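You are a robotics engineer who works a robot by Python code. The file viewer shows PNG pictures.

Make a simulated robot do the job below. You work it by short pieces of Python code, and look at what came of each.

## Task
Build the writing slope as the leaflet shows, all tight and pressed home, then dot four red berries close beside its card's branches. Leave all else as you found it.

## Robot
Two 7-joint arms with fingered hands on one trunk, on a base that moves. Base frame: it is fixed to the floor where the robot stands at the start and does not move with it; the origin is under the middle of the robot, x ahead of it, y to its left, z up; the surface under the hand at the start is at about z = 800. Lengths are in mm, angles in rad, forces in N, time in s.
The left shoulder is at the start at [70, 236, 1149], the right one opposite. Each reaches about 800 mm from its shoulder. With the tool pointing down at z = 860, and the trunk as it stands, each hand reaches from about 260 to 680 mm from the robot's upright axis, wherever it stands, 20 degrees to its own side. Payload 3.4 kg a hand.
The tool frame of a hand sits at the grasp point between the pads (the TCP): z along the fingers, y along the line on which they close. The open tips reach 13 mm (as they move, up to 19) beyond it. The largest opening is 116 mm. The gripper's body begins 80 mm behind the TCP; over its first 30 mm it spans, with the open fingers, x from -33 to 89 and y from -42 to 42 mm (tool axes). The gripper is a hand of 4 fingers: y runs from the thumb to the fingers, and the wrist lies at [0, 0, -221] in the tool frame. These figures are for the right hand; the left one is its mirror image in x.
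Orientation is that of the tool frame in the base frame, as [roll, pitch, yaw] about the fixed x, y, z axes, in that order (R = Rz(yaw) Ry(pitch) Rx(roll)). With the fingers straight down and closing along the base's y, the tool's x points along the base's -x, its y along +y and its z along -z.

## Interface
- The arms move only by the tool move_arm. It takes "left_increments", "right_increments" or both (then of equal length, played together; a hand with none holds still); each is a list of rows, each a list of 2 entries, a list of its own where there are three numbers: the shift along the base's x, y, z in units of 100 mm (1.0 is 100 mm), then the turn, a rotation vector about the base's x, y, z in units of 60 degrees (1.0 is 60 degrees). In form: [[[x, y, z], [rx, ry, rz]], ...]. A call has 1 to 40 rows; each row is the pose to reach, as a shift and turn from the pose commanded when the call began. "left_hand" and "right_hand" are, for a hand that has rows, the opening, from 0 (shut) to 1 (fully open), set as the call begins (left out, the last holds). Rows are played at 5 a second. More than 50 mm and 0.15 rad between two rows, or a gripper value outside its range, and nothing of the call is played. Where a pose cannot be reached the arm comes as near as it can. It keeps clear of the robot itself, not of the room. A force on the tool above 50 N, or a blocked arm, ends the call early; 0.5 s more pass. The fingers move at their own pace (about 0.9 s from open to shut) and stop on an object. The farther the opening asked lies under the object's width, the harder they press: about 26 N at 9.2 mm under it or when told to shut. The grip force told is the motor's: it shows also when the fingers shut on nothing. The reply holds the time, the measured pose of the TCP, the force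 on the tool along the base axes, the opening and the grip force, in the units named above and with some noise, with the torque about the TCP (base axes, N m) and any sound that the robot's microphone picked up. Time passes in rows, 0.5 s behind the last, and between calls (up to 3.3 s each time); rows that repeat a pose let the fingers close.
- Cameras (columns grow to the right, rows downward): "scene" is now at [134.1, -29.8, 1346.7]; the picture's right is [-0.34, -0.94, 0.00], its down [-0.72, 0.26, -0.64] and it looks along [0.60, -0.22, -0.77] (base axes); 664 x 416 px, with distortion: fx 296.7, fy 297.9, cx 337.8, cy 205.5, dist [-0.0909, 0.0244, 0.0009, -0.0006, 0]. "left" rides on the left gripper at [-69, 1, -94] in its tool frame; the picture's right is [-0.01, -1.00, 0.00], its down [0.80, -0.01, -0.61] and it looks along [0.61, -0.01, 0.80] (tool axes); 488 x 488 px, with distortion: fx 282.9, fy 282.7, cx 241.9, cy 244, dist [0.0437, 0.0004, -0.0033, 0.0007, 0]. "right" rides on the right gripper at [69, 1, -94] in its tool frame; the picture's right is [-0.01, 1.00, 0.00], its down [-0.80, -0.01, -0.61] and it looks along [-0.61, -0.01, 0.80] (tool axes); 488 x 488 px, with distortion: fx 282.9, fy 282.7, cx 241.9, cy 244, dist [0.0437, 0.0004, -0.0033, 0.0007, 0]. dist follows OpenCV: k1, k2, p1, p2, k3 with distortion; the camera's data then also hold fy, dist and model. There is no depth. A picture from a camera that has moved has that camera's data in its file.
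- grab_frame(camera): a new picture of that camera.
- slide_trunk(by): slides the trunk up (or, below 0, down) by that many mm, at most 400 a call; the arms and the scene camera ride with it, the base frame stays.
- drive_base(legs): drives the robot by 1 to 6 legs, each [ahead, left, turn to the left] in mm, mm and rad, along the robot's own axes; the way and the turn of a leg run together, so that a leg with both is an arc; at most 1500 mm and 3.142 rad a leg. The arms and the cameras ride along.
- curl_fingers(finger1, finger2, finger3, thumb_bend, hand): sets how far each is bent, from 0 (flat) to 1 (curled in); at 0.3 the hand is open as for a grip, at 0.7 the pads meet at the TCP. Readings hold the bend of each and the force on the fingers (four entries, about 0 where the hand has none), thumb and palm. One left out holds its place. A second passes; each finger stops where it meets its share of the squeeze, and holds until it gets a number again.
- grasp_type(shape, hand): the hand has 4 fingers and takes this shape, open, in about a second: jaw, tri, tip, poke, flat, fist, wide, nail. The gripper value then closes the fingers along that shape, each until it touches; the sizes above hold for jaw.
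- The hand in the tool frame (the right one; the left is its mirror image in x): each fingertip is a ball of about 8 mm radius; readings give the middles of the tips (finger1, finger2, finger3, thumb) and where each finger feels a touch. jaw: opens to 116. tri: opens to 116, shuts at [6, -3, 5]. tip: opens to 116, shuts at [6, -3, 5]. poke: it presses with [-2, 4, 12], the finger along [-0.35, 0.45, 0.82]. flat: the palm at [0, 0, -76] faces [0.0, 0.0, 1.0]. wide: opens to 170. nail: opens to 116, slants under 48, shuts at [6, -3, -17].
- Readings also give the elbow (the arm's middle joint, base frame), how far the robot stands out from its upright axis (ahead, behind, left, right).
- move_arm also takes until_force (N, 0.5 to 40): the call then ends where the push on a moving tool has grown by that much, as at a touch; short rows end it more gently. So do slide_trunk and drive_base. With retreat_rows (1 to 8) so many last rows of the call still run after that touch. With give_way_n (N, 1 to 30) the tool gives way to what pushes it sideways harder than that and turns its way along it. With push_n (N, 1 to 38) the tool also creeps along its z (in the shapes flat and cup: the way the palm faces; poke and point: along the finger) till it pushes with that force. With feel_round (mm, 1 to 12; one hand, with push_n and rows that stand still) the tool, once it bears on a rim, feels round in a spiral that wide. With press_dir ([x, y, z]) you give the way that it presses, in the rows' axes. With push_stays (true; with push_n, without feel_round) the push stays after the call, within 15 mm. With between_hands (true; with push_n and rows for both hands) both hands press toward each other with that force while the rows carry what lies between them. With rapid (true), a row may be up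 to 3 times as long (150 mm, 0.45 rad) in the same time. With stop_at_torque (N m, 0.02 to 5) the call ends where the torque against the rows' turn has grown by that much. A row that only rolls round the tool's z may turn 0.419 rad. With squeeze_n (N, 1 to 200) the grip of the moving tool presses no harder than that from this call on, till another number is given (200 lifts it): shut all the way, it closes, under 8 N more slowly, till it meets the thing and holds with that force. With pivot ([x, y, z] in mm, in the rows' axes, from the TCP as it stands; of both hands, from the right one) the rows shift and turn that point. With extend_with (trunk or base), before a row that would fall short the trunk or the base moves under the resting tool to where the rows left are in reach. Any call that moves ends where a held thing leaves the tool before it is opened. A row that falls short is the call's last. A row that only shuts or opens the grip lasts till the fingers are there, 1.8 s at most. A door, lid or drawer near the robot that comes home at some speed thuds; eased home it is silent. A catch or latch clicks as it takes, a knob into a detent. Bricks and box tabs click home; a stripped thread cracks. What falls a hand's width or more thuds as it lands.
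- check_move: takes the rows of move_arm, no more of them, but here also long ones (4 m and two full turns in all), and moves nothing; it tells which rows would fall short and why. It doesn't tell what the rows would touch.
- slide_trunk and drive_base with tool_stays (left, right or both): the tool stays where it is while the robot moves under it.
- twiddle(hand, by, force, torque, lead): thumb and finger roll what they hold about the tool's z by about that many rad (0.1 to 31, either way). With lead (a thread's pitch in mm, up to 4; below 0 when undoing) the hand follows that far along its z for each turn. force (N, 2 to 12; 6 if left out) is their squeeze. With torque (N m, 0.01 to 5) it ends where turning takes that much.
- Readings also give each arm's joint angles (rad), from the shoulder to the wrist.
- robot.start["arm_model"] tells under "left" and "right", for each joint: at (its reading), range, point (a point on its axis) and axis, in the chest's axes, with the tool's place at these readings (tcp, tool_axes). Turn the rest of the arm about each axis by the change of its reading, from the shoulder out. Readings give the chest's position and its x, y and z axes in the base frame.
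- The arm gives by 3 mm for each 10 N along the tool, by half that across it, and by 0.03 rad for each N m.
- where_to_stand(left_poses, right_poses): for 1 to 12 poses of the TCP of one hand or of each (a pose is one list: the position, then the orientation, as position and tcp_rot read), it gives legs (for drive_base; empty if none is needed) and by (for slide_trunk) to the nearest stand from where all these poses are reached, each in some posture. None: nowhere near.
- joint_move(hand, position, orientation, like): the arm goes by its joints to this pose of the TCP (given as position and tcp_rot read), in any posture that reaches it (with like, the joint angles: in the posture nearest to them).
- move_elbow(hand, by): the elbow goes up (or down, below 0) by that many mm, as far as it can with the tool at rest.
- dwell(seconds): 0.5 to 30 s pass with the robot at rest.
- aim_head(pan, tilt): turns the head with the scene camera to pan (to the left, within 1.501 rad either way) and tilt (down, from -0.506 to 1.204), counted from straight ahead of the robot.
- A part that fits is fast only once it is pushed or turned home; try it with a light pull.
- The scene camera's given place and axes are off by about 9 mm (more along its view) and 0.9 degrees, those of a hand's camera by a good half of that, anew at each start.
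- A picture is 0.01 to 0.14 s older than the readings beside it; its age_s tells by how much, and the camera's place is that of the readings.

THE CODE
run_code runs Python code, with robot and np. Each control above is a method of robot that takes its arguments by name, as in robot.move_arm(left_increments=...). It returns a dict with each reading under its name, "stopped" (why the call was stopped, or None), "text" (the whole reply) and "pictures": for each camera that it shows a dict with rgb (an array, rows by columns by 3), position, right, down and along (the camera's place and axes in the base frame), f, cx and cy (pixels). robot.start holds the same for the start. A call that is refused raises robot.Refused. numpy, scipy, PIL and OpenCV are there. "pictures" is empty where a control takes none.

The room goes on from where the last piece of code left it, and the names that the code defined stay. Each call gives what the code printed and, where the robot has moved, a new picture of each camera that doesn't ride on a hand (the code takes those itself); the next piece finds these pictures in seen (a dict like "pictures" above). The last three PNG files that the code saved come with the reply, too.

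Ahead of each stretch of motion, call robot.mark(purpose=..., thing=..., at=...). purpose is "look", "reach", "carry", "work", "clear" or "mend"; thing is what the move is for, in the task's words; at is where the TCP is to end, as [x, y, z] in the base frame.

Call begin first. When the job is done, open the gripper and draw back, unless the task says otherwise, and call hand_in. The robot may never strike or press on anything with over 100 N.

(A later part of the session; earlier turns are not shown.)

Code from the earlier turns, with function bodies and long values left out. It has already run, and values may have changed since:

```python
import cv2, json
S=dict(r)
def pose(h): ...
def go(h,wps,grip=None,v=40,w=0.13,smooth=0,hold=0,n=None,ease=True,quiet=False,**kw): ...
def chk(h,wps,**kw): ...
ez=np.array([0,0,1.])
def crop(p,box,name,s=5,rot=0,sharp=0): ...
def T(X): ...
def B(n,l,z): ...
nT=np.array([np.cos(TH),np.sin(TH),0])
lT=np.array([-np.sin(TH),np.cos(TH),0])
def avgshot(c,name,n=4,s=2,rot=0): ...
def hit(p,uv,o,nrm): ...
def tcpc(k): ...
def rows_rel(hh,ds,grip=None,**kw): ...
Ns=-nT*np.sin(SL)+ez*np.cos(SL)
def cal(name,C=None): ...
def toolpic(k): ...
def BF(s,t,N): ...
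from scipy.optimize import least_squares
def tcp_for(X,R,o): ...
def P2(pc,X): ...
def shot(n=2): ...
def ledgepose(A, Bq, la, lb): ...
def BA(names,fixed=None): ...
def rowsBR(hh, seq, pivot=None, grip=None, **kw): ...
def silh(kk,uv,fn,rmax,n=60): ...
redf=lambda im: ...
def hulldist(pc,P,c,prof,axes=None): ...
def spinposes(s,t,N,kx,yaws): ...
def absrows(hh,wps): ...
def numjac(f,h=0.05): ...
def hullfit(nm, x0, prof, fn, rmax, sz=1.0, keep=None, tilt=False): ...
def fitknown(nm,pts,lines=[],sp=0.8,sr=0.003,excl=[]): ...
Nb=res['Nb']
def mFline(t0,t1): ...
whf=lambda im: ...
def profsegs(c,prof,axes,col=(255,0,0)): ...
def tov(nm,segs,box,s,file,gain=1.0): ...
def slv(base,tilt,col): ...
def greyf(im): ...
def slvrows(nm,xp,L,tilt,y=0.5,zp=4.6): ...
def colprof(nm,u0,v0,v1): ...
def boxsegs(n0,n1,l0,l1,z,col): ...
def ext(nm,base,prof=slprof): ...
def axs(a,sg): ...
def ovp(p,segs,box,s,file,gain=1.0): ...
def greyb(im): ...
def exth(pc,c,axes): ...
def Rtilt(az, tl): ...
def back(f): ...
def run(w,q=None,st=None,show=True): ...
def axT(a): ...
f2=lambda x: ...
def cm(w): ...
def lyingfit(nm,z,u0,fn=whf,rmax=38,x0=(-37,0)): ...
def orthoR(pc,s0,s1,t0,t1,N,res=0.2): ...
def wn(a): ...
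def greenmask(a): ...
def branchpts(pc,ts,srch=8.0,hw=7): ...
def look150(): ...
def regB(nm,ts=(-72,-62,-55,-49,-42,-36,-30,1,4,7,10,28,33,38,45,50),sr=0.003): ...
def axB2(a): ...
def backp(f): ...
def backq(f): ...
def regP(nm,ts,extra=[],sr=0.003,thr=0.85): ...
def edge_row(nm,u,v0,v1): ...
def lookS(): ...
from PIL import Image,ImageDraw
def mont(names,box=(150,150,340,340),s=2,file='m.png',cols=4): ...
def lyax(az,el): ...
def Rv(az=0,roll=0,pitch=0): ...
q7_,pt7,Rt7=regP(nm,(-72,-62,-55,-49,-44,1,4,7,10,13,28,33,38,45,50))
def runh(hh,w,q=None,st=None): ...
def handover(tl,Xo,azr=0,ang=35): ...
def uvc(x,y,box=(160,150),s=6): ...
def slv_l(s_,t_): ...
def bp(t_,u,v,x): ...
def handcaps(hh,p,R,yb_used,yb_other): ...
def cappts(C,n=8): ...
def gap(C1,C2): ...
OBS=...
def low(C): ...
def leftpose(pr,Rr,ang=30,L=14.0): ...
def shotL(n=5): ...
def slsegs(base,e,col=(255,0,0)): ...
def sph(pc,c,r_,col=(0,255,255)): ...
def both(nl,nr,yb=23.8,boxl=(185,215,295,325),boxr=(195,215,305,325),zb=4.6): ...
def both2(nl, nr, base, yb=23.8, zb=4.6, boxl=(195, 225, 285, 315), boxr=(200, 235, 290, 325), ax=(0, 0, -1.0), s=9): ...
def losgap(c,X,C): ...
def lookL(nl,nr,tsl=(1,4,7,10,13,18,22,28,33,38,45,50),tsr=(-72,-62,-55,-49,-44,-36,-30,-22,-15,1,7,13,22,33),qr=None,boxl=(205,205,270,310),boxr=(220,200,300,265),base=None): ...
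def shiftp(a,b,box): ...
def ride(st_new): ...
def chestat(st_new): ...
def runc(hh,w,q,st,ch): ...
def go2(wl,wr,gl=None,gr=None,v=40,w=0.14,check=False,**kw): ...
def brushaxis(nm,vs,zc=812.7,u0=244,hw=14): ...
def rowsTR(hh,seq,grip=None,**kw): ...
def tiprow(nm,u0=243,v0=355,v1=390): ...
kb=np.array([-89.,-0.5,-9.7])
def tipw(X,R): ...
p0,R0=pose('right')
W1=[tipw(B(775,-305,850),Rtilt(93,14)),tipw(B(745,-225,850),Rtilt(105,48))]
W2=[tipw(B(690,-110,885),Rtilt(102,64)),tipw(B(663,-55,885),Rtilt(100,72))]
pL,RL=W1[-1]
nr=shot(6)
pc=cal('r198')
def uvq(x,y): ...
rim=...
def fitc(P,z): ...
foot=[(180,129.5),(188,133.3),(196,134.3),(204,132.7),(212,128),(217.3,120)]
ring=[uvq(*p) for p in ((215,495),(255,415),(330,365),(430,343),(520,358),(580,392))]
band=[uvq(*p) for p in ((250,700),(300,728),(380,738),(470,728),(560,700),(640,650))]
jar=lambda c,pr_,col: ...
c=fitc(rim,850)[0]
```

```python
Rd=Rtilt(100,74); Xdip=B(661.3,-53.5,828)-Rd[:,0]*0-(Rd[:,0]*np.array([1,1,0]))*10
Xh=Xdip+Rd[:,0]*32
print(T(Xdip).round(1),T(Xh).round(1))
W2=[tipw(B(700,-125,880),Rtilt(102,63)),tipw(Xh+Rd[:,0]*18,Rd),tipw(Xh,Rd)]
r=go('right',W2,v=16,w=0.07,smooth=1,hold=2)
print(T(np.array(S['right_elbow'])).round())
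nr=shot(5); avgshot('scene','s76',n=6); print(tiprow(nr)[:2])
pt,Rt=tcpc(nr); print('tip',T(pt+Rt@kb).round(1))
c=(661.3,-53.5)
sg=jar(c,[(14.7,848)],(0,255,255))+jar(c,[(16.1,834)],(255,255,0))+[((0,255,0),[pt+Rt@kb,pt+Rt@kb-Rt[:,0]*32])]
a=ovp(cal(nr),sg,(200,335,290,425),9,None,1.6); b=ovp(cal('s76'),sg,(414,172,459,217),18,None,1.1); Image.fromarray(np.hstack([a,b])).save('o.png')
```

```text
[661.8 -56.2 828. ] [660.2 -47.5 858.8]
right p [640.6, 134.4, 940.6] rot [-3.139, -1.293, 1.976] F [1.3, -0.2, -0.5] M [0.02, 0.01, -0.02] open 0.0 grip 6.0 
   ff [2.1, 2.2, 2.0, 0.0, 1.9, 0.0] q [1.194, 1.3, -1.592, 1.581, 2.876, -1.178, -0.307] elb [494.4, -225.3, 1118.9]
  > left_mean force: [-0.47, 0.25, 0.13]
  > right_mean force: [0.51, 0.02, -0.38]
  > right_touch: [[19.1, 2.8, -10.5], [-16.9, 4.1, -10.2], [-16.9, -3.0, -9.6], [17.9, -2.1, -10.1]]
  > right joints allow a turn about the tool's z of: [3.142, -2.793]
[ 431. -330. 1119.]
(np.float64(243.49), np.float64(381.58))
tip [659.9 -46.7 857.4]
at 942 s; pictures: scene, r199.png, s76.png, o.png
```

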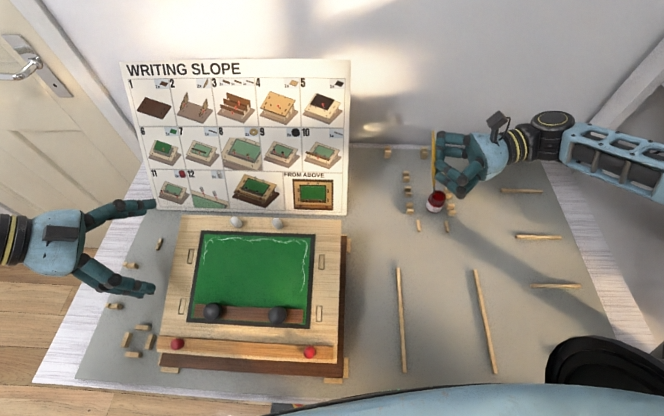

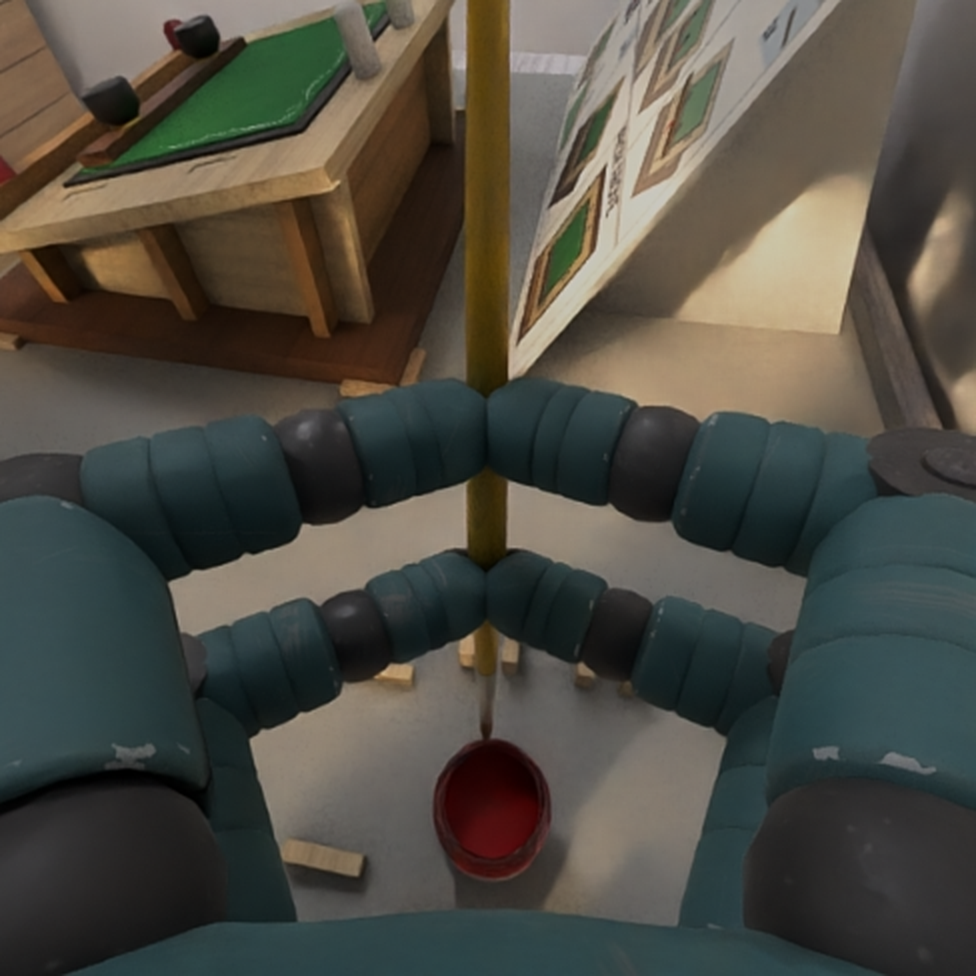

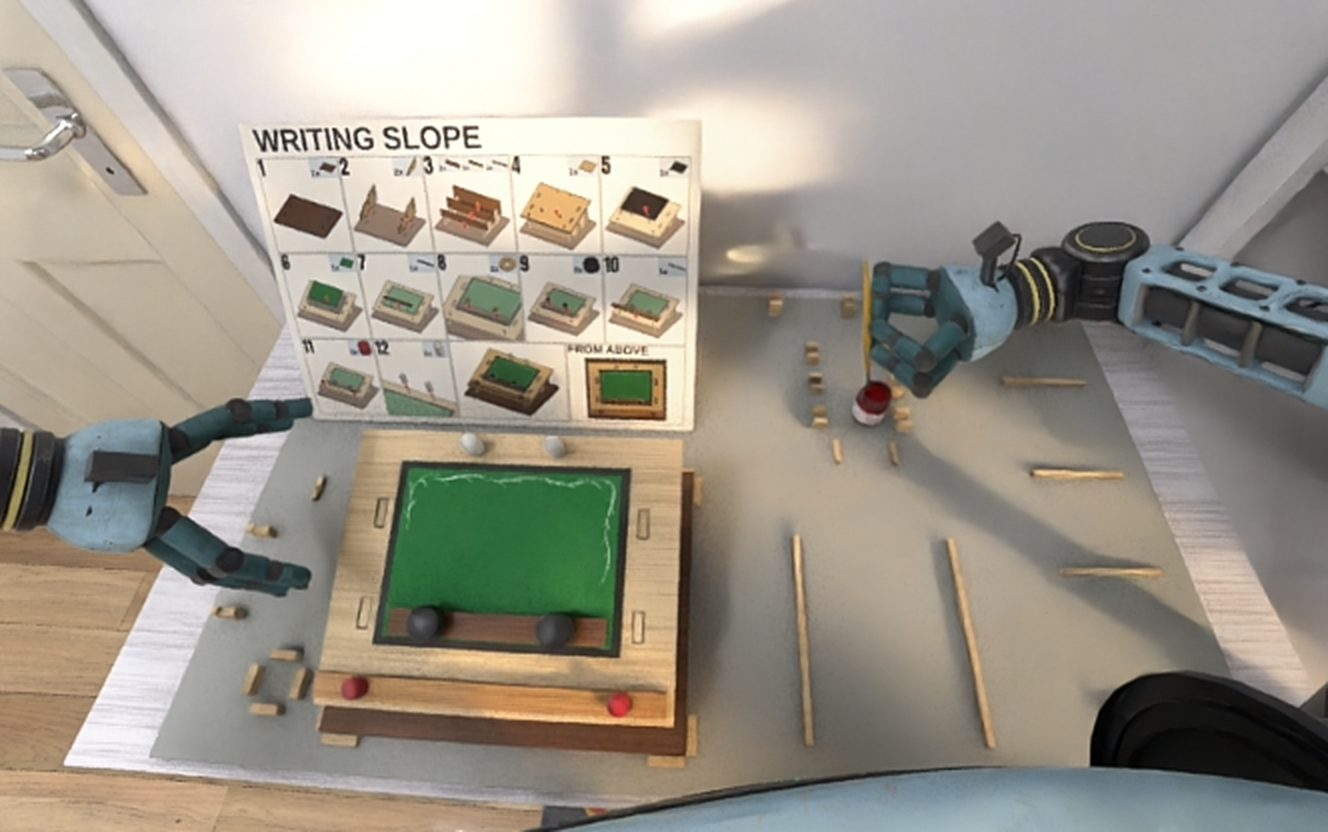

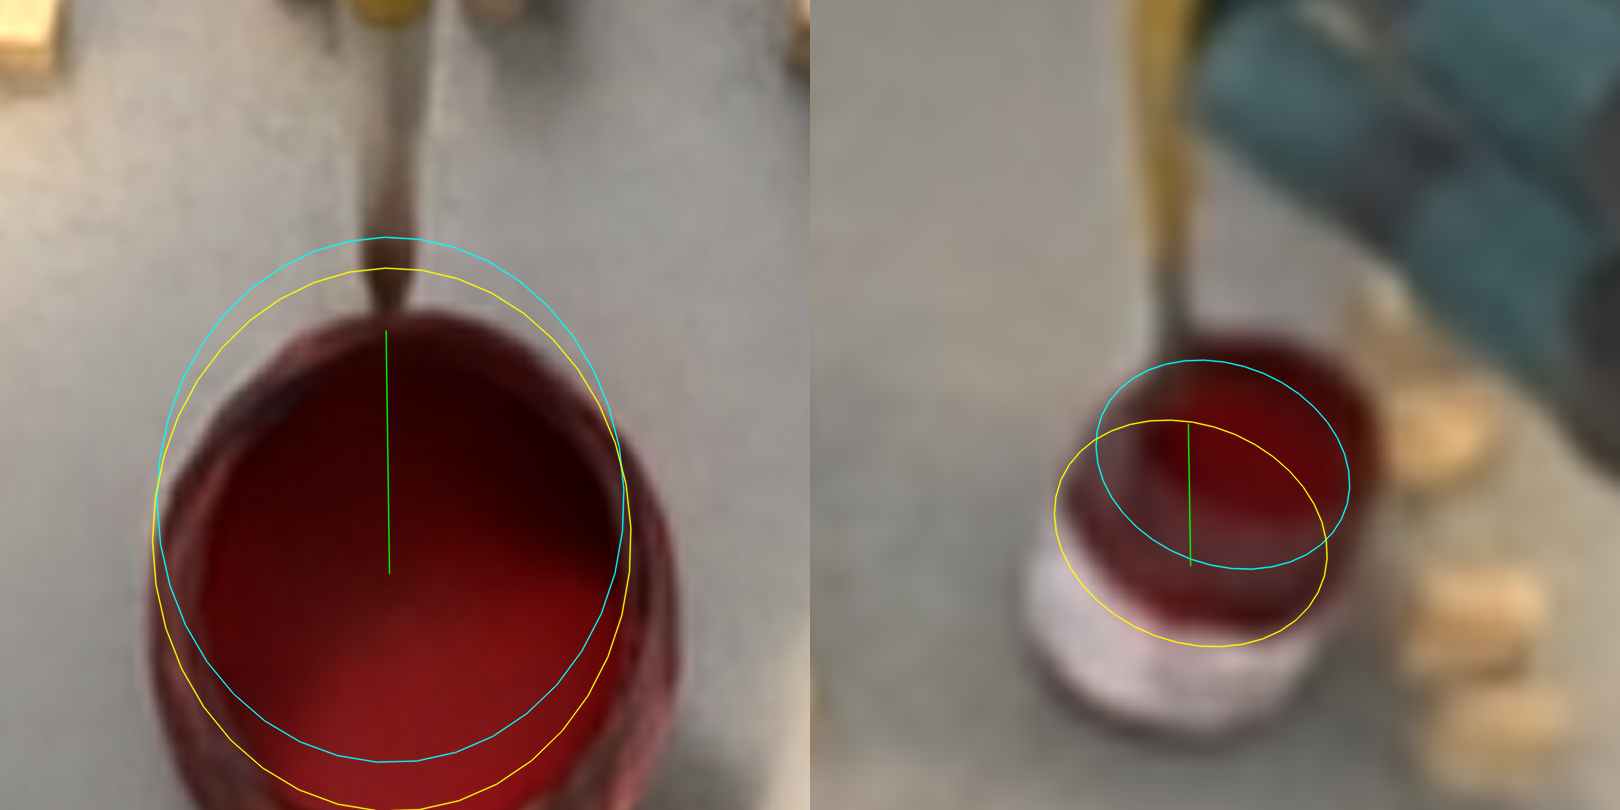

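```python
crop(cal('r199'),(208,360,288,450),'c.png',s=10)
pc9=cal('r199')
def uv9(x,y): return (200+(x+0.5)/9-0.5,335+(y+0.5)/9-0.5)
mouth=[uv9(*p) for p in ((420,328),(300,378),(225,470),(192,600),(205,700),(530,362),(610,460),(645,600),(632,700))]
def fitc2(pc_,P,z):
    X=np.array([T(hit(pc_,u,B(0,0,z),ez))[:2] for u in P]); s_=least_squares(lambda x:np.linalg.norm(X-x[:2],axis=1)-x[2],[663,-55,15]); return s_.x.round(1)
for z in (846,850,854,858): print(z,'r199',fitc2(pc9,mouth,z),'r198',fitc2(cal('r198'),rim,z))
for n_ in ('r198','r199'):
    pt,Rt=tcpc(n_); print(n_,T(pt).round(1))
print(T(pose('right')[0]).round(1))
def uvs(x,y): return (414+(x-810+0.5)/18-0.5,172+(y+0.5)/18-0.5)
print('scene rim',[ (z,T(hit(cal('s76'),uvs(1255,432),B(0,0,z),ez)).round(1)) for z in (848,852,856)])
```

```text
846 r199 [664.  -58.2  14.2] r198 [660.3 -52.1  14.9]
850 r199 [664.1 -58.7  13.9] r198 [662.1 -55.2  14.5]
854 r199 [664.2 -59.3  13.6] r198 [663.8 -58.3  14.2]
858 r199 [664.2 -59.8  13.3] r198 [665.5 -61.4  13.8]
r198 [ 727.8 -161.2  909.7]
r199 [654.4 -13.2 940.2]
[654.4 -12.6 940.6]
scene rim [(848, array([665.8, -58. , 848. ])), (852, array([662.9, -56.5, 852. ])), (856, array([660. , -54.9, 856. ]))]
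at 942 s; pictures: c.png
```

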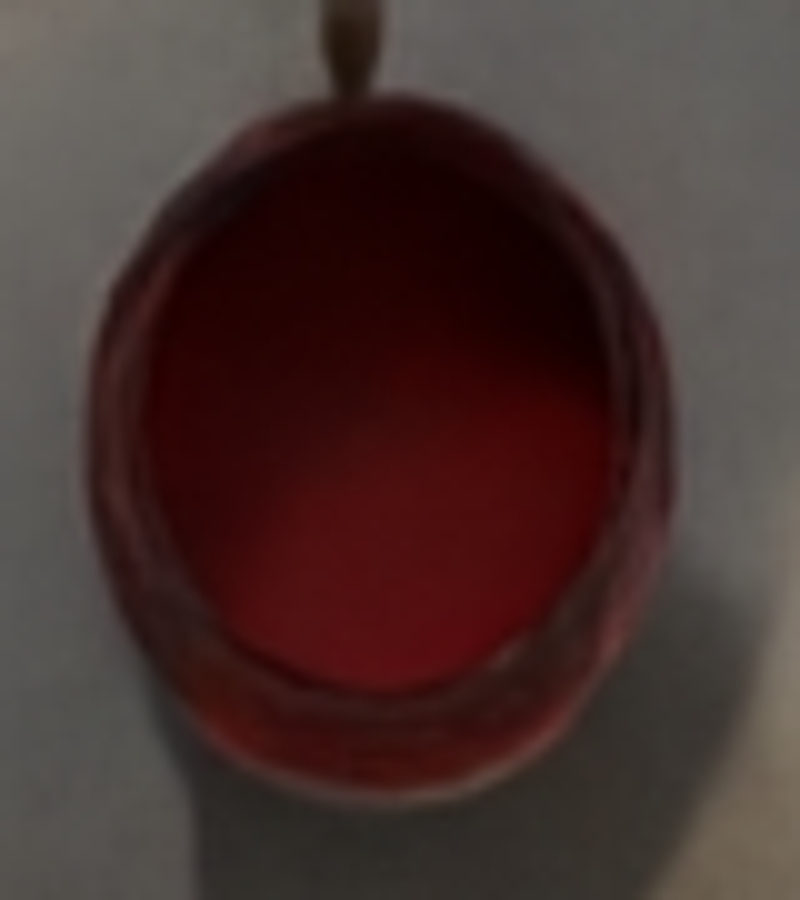

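```python
pt,Rt=tcpc('r199'); t0=T(pt+Rt@kb); tg=np.array([664.2,-61.3,832.0]); ax_=np.array([Rt[:,0]@nT,Rt[:,0]@lT,Rt[2,0]])
up=tg+ax_*(857.5-832)/ax_[2]
seq=[(up-t0)*0.35+[0,0,0.7],(up-t0)*0.8+[0,0,0.5]]+[up+(tg-up)*f_-t0 for f_ in (0.1,0.3,0.52,0.72,0.88,0.97,1,1)]
robot.mark(purpose='work',thing='brush into the red paint',at=[float(v) for v in tcp_for(B(*tg),Rt,kb)])
r=rows_rel('right',[tuple(x) for x in seq],until_force=2.5)
nr=shot(5); avgshot('scene','s77',n=6)
pt,Rt=tcpc(nr); print('tip',T(pt+Rt@kb).round(1))
a=ovp(cal(nr),[],(200,320,290,410),9,None,2.2); b=ovp(cal('s77'),[],(414,172,459,217),18,None,1.1); Image.fromarray(np.hstack([a,b])).save('o.png')
```

```text
right p [647.2, 121.1, 916.3] rot [3.14, -1.292, 1.978] F [-0.3, 0.2, -0.4] M [0.01, -0.01, -0.02] open 0.0 grip 5.4 
   ff [2.8, 2.8, 2.8, 0.0, 2.7, 0.0] q [1.065, 1.274, -1.492, 1.494, 2.855, -1.23, -0.353] elb [493.8, -221.1, 1103.0]
  > right_touch: [[18.8, 3.0, -9.3], [-17.0, 3.9, -10.0], [-16.2, -3.6, -9.7], [17.6, -2.7, -10.1]]
  > right joints allow a turn about the tool's z of: [3.316, -2.793]
   T [657.9 -27.  916.3] F(T) [-0.2  0.3 -0.4] M(T) [ 0.01 -0.01 -0.02]
tip [663.6 -61.7 834. ]
at 944 s; pictures: scene, r200.png, s77.png, o.png
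```

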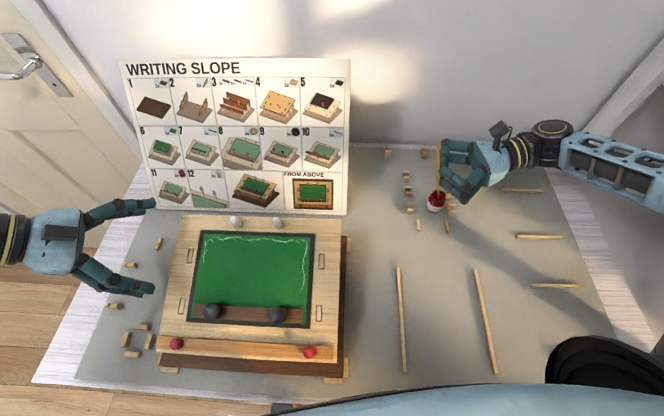

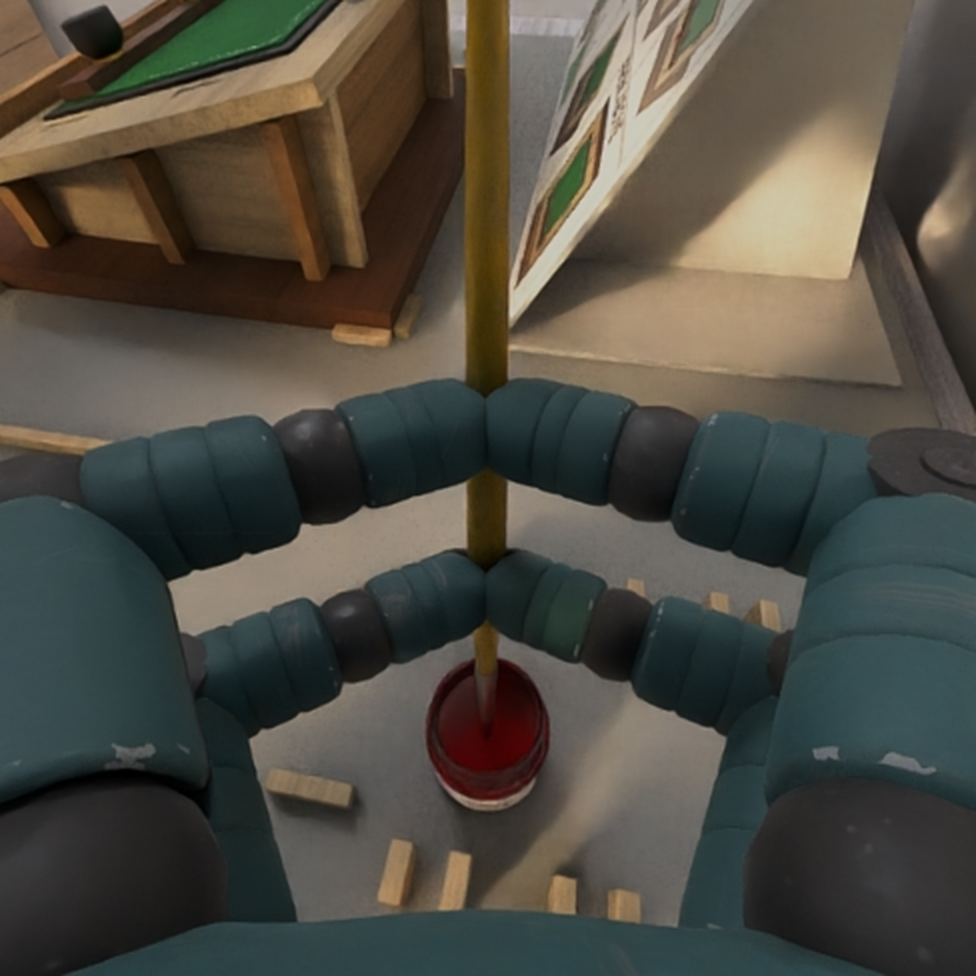

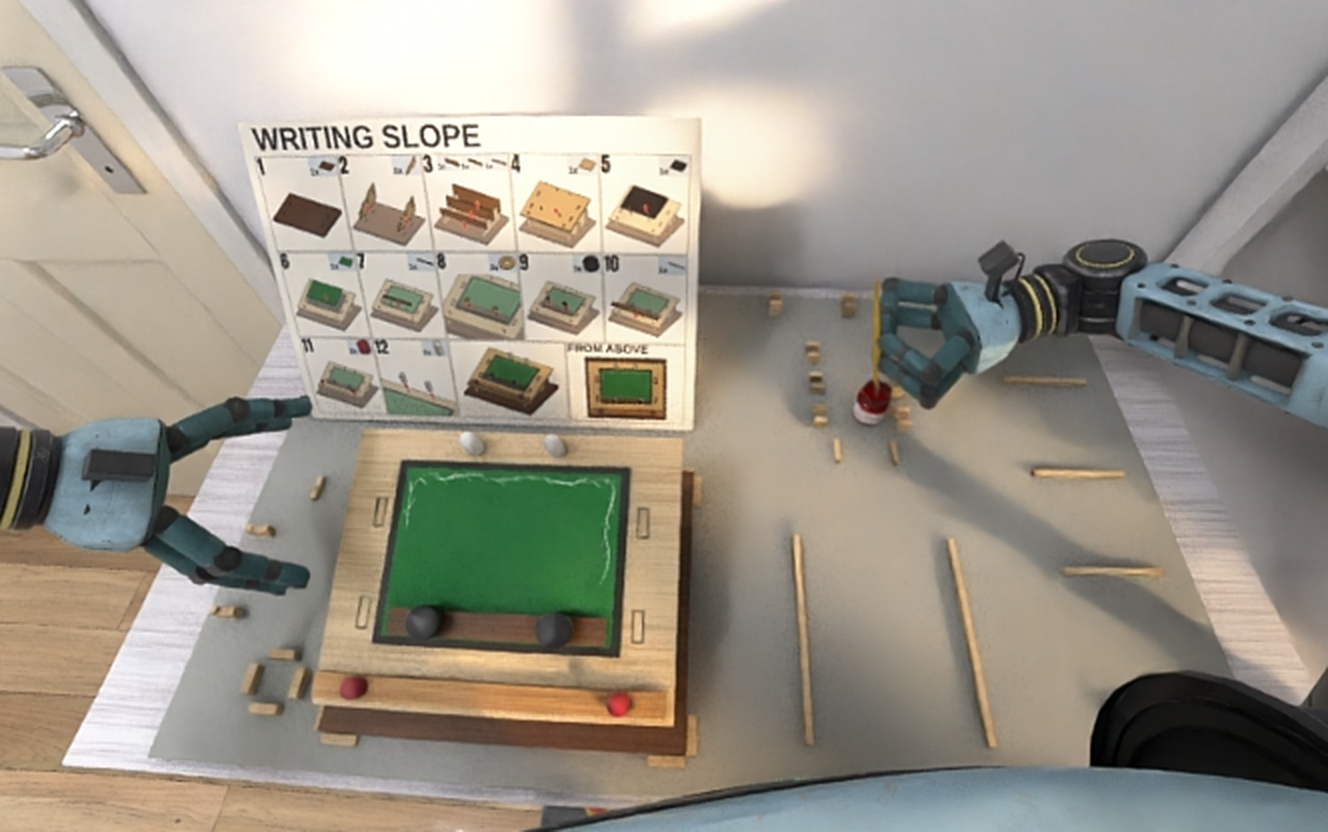

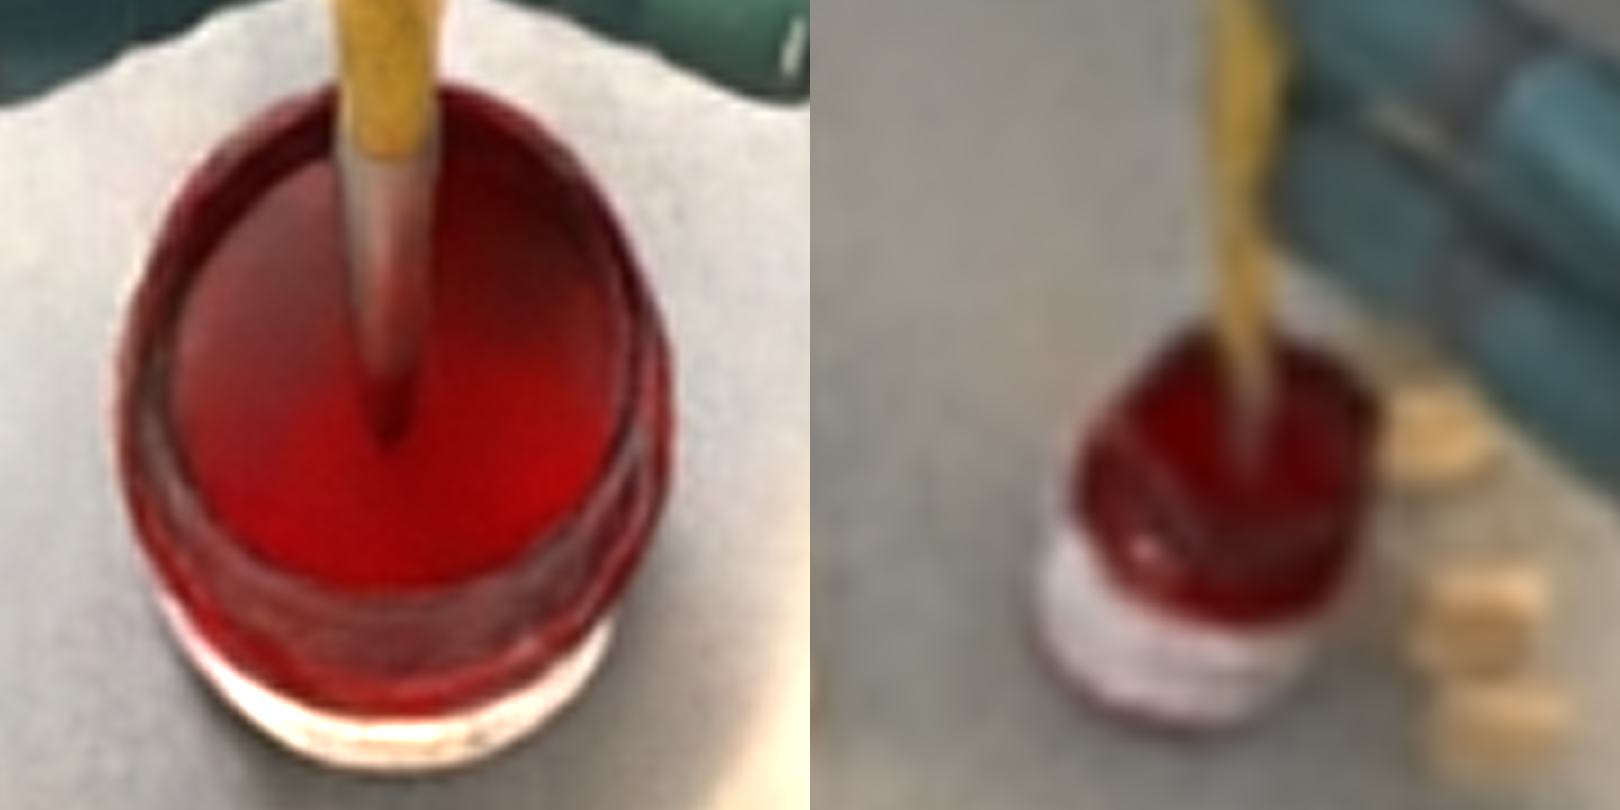

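```python
O=orthoR(q7_,-20,90,-100,100,Nb+3,0.14)
im=np.clip(np.array(O,float)*1.25,0,255).astype('uint8').copy()
def pxo(s_,t_): return (int(round((100-t_)/0.14)),int(round((90-s_)/0.14)))
for t_ in range(-90,100,10):
    cv2.line(im,pxo(90,t_),pxo(88,t_),(255,255,0),1); cv2.putText(im,str(t_),(pxo(85,t_)[0]-10,pxo(85,t_)[1]),0,0.4,(255,255,0),1)
for s_ in range(-10,90,10):
    cv2.line(im,pxo(s_,-100),pxo(s_,-98),(255,255,0),1); cv2.putText(im,str(s_),pxo(s_,-93),0,0.4,(255,255,0),1)
Image.fromarray(im).save('o.png'); print(im.shape)
```

```text
(786, 1429, 3)
at 944 s; pictures: o.png
```

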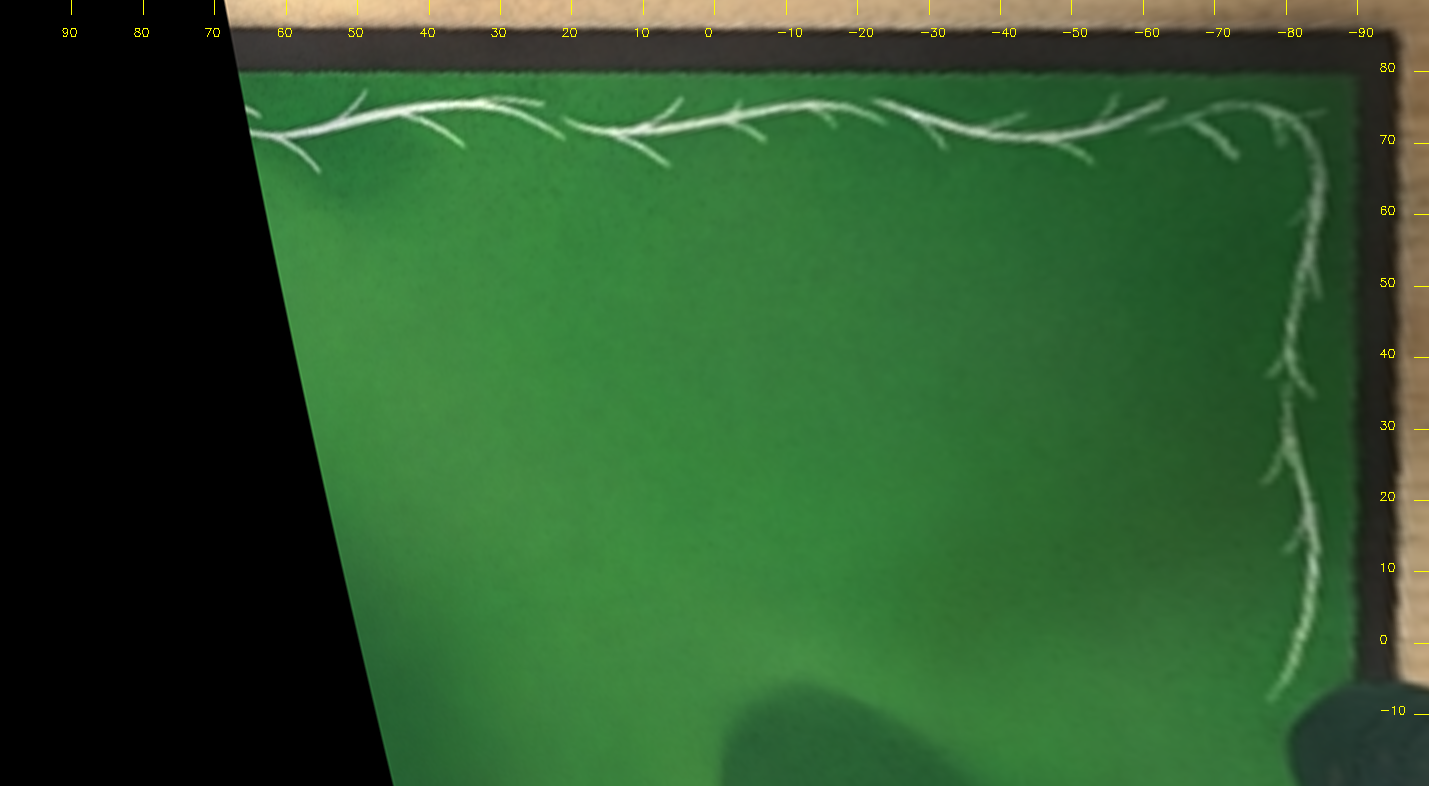

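```python
BER=[(50.0,-78.0),(66.7,-42.0),(68.8,1.0),(69.3,47.0)]
r=rowsTR('right',[(x,0,0) for x in (-1.8,-3.4,-3.4,-2,3,10,18,26,33,37,38,38,38)])
nr=shot(6); print(tiprow(nr,v0=350,v1=378))
crop(cal(nr),(205,325,285,405),'c.png',s=10)
def paintw(s_,t_,N,Rq): return tipw(BF(s_,t_,N),Rq)
Rq=Rtilt(128,72)
W3=[tipw(B(650,-25,925),Rtilt(104,73)),tipw(B(575,100,965),Rtilt(118,72)),paintw(BER[0][0],BER[0][1]-8,Nb+3+32,Rq),paintw(*BER[0],Nb+3+12,Rq)]
run(W3+[paintw(*b,Nb+3,Rq) for b in BER])
CL=handcaps('left',*pose('left'),66,66)
for b in BER:
    C=handcaps('right',*paintw(*b,Nb+3,Rq),7,7); print(low(C),gap(C,OBS+[(BF(99.4,-34.5,2),BF(99.4,-34.5,22.5),7)])[0],gap(C,CL)[0])
print('brush vs card normal',np.degrees(np.arccos(Rq[:,0]@Ns)).round(1))
r=chk('right',W3,v=25,w=0.08,smooth=1)
```

```text
right p [643.2, 129.9, 952.6] rot [3.14, -1.293, 1.977] F [0.6, 0.7, 0.1] M [0.01, 0.01, -0.01] open 0.0 grip 6.2 
   ff [2.8, 2.8, 2.8, 0.1, 2.8, 0.1] q [0.986, 1.312, -1.304, 1.587, 2.793, -1.216, -0.222] elb [484.3, -231.4, 1106.3]
  > left_mean force: [0.0, 0.26, 0.54]
  > right_mean force: [-0.01, 0.06, -0.11]
  > right_touch: [[19.0, 3.2, -9.6], [-16.6, 4.4, -10.3], [-16.4, -2.7, -10.1], [18.1, -2.9, -10.4]]
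  > right joints allow a turn about the tool's z of: [3.142, -2.793]
   T [656.  -17.5 952.6] None
(np.float64(243.74), np.float64(372.5), [0.0, 0.0, 0.0, 0.0, 0.0, 0.0, 0.0, 0.0, 0.0, 0.0, 0.0, 0.0, 0.0, 0.0, 0.3, 0.3, 0.3, 0.6, 0.7, 0.8, 1.0, 1.0, 1.0, 1.0, 1.0, 0.9, 0.9, 0.8])
   [ 0.93  1.3  -1.07  1.7   2.68 -1.23 -0.  ] [0.02 0.13] [ 424. -335. 1107.] wrist [ 693. -196. 1072.]
   [ 0.79  0.96 -0.77  1.94  2.34 -1.22  0.41] [0.02 0.23] [ 466. -281. 1047.] wrist [ 657.  -53. 1115.]
   [ 0.71  0.61 -0.84  2.02  2.02 -1.2   0.58] [0.01 0.49] [ 481. -203.  988.] wrist [ 598.   61. 1087.]
   [ 0.68  0.57 -0.85  1.97  1.99 -1.21  0.54] [0.   0.54] [ 478. -195.  979.] wrist [ 603.   69. 1067.]
   [ 0.65  0.56 -0.85  1.94  1.97 -1.22  0.5 ] [0.   0.57] [ 473. -193.  973.] wrist [ 606.   69. 1056.]
   [ 0.73  0.43 -0.88  1.81  1.93 -1.24  0.52] [0.   0.71] [ 489. -155.  974.] wrist [ 622.  105. 1060.]
   [ 0.78  0.29 -0.91  1.68  1.88 -1.22  0.53] [0.   0.69] [ 496. -116.  975.] wrist [ 624.  148. 1061.]
   [ 0.83  0.14 -0.95  1.53  1.84 -1.2   0.51] [0.01 0.54] [501. -74. 982.] wrist [ 625.  194. 1061.]
49.0 27.3 172.9
49.0 31.2 149.1
49.0 28.6 111.8
49.0 39.6 67.1
brush vs card normal 14.6
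16 rows: every row is in reach
right fingertips at the last pose, as now bent (base frame): [[423.0, 333.0, 1023.0], [432.0, 325.0, 987.0], [423.0, 314.0, 987.0], [415.0, 322.0, 1024.0]]
at 947 s; pictures: scene, r201.png, c.png
```

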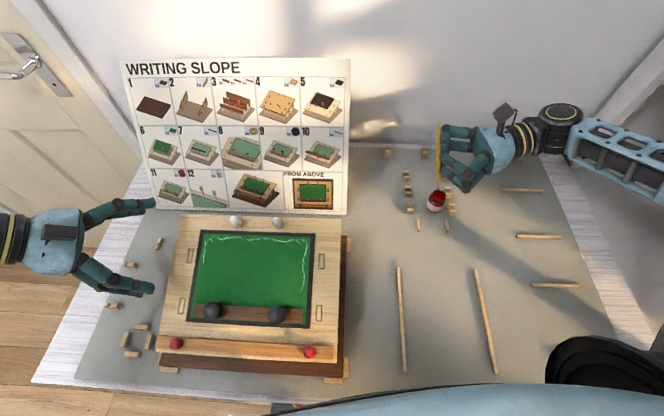

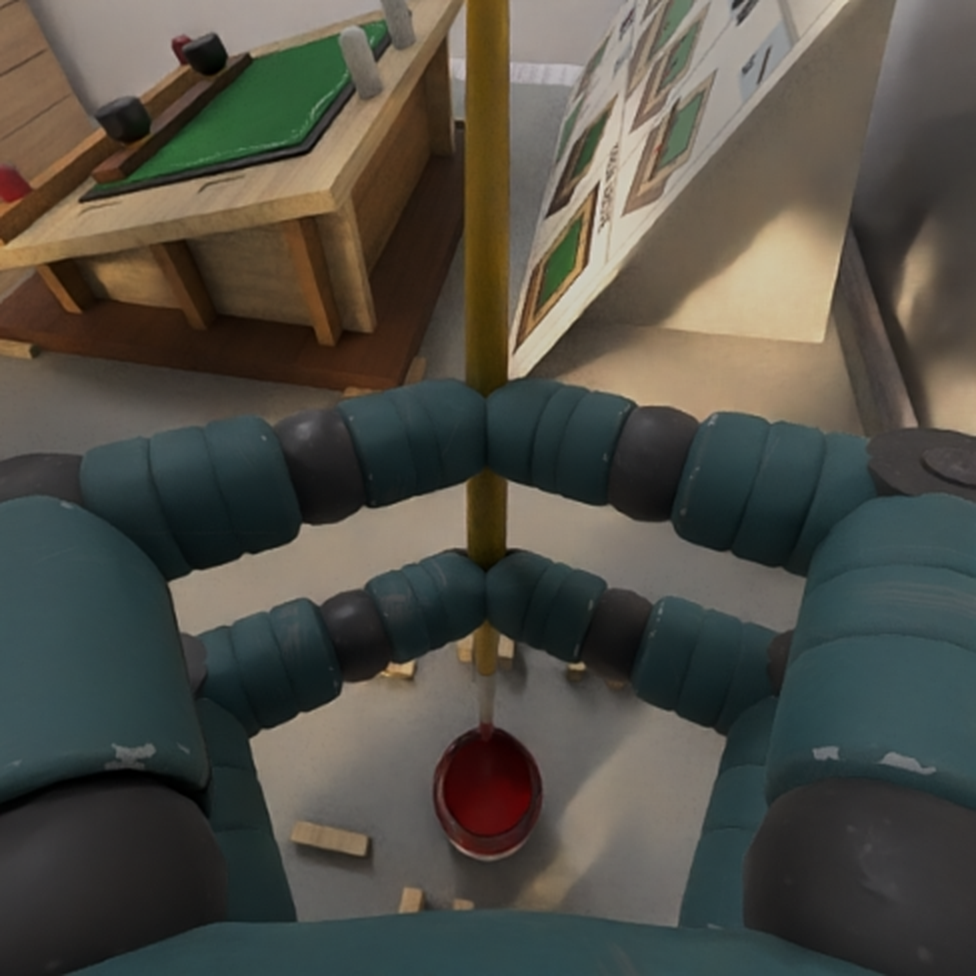

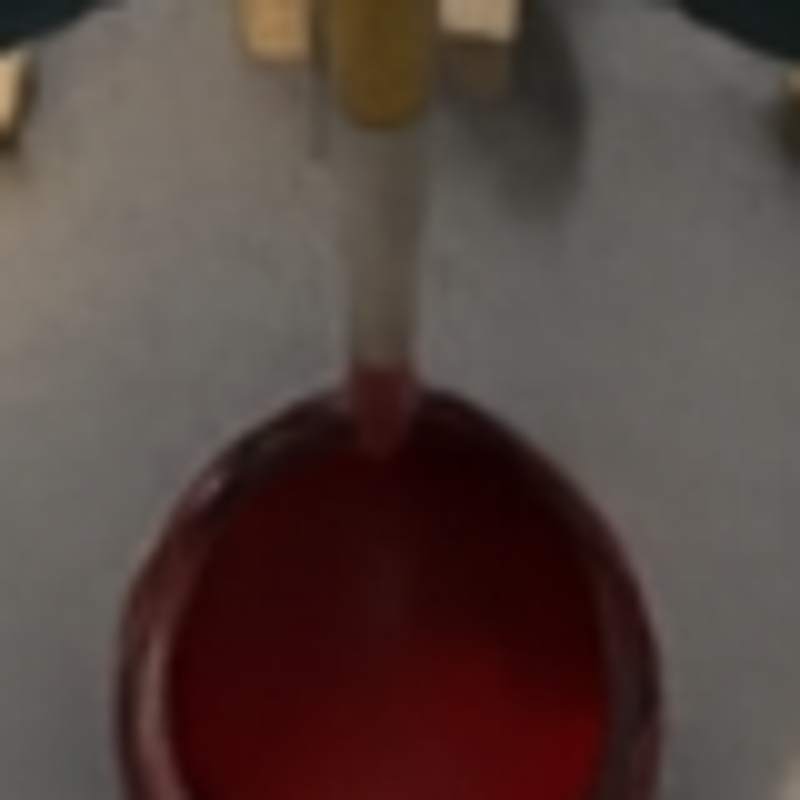

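```python
robot.mark(purpose='carry',thing='brush to the card',at=[float(v) for v in W3[-1][0]])
r=go('right',W3,v=22,w=0.07,smooth=1,hold=2)
nr=shot(6); nl=shotL(8); avgshot('scene','s78',n=4)
crop(cal(nr),(185,300,305,420),'c.png',s=8)
```

```text
right p [410.4, 335.1, 1000.2] rot [3.14, -1.25, 2.465] F [-0.6, -0.1, -0.1] M [0.01, 0.04, 0.01] open 0.0 grip 6.1 
   ff [2.9, 2.6, 2.8, 0.0, 2.8, 0.0] q [1.162, 0.763, -1.4, 1.981, 2.405, -0.895, 0.279] elb [556.4, -102.7, 1078.3]
  > left_mean force: [0.1, -0.39, -0.05]
  > right_mean force: [0.0, -0.02, -0.46]
  > right_touch: [[19.8, 3.1, -11.5], [-17.4, 4.0, -9.8], [-15.9, -2.6, -9.6], [18.6, -1.8, -10.1]]
  > right joints allow a turn about the tool's z of: [2.967, -3.491]
at 951 s; pictures: scene, l79.png, s78.png, c.png
```

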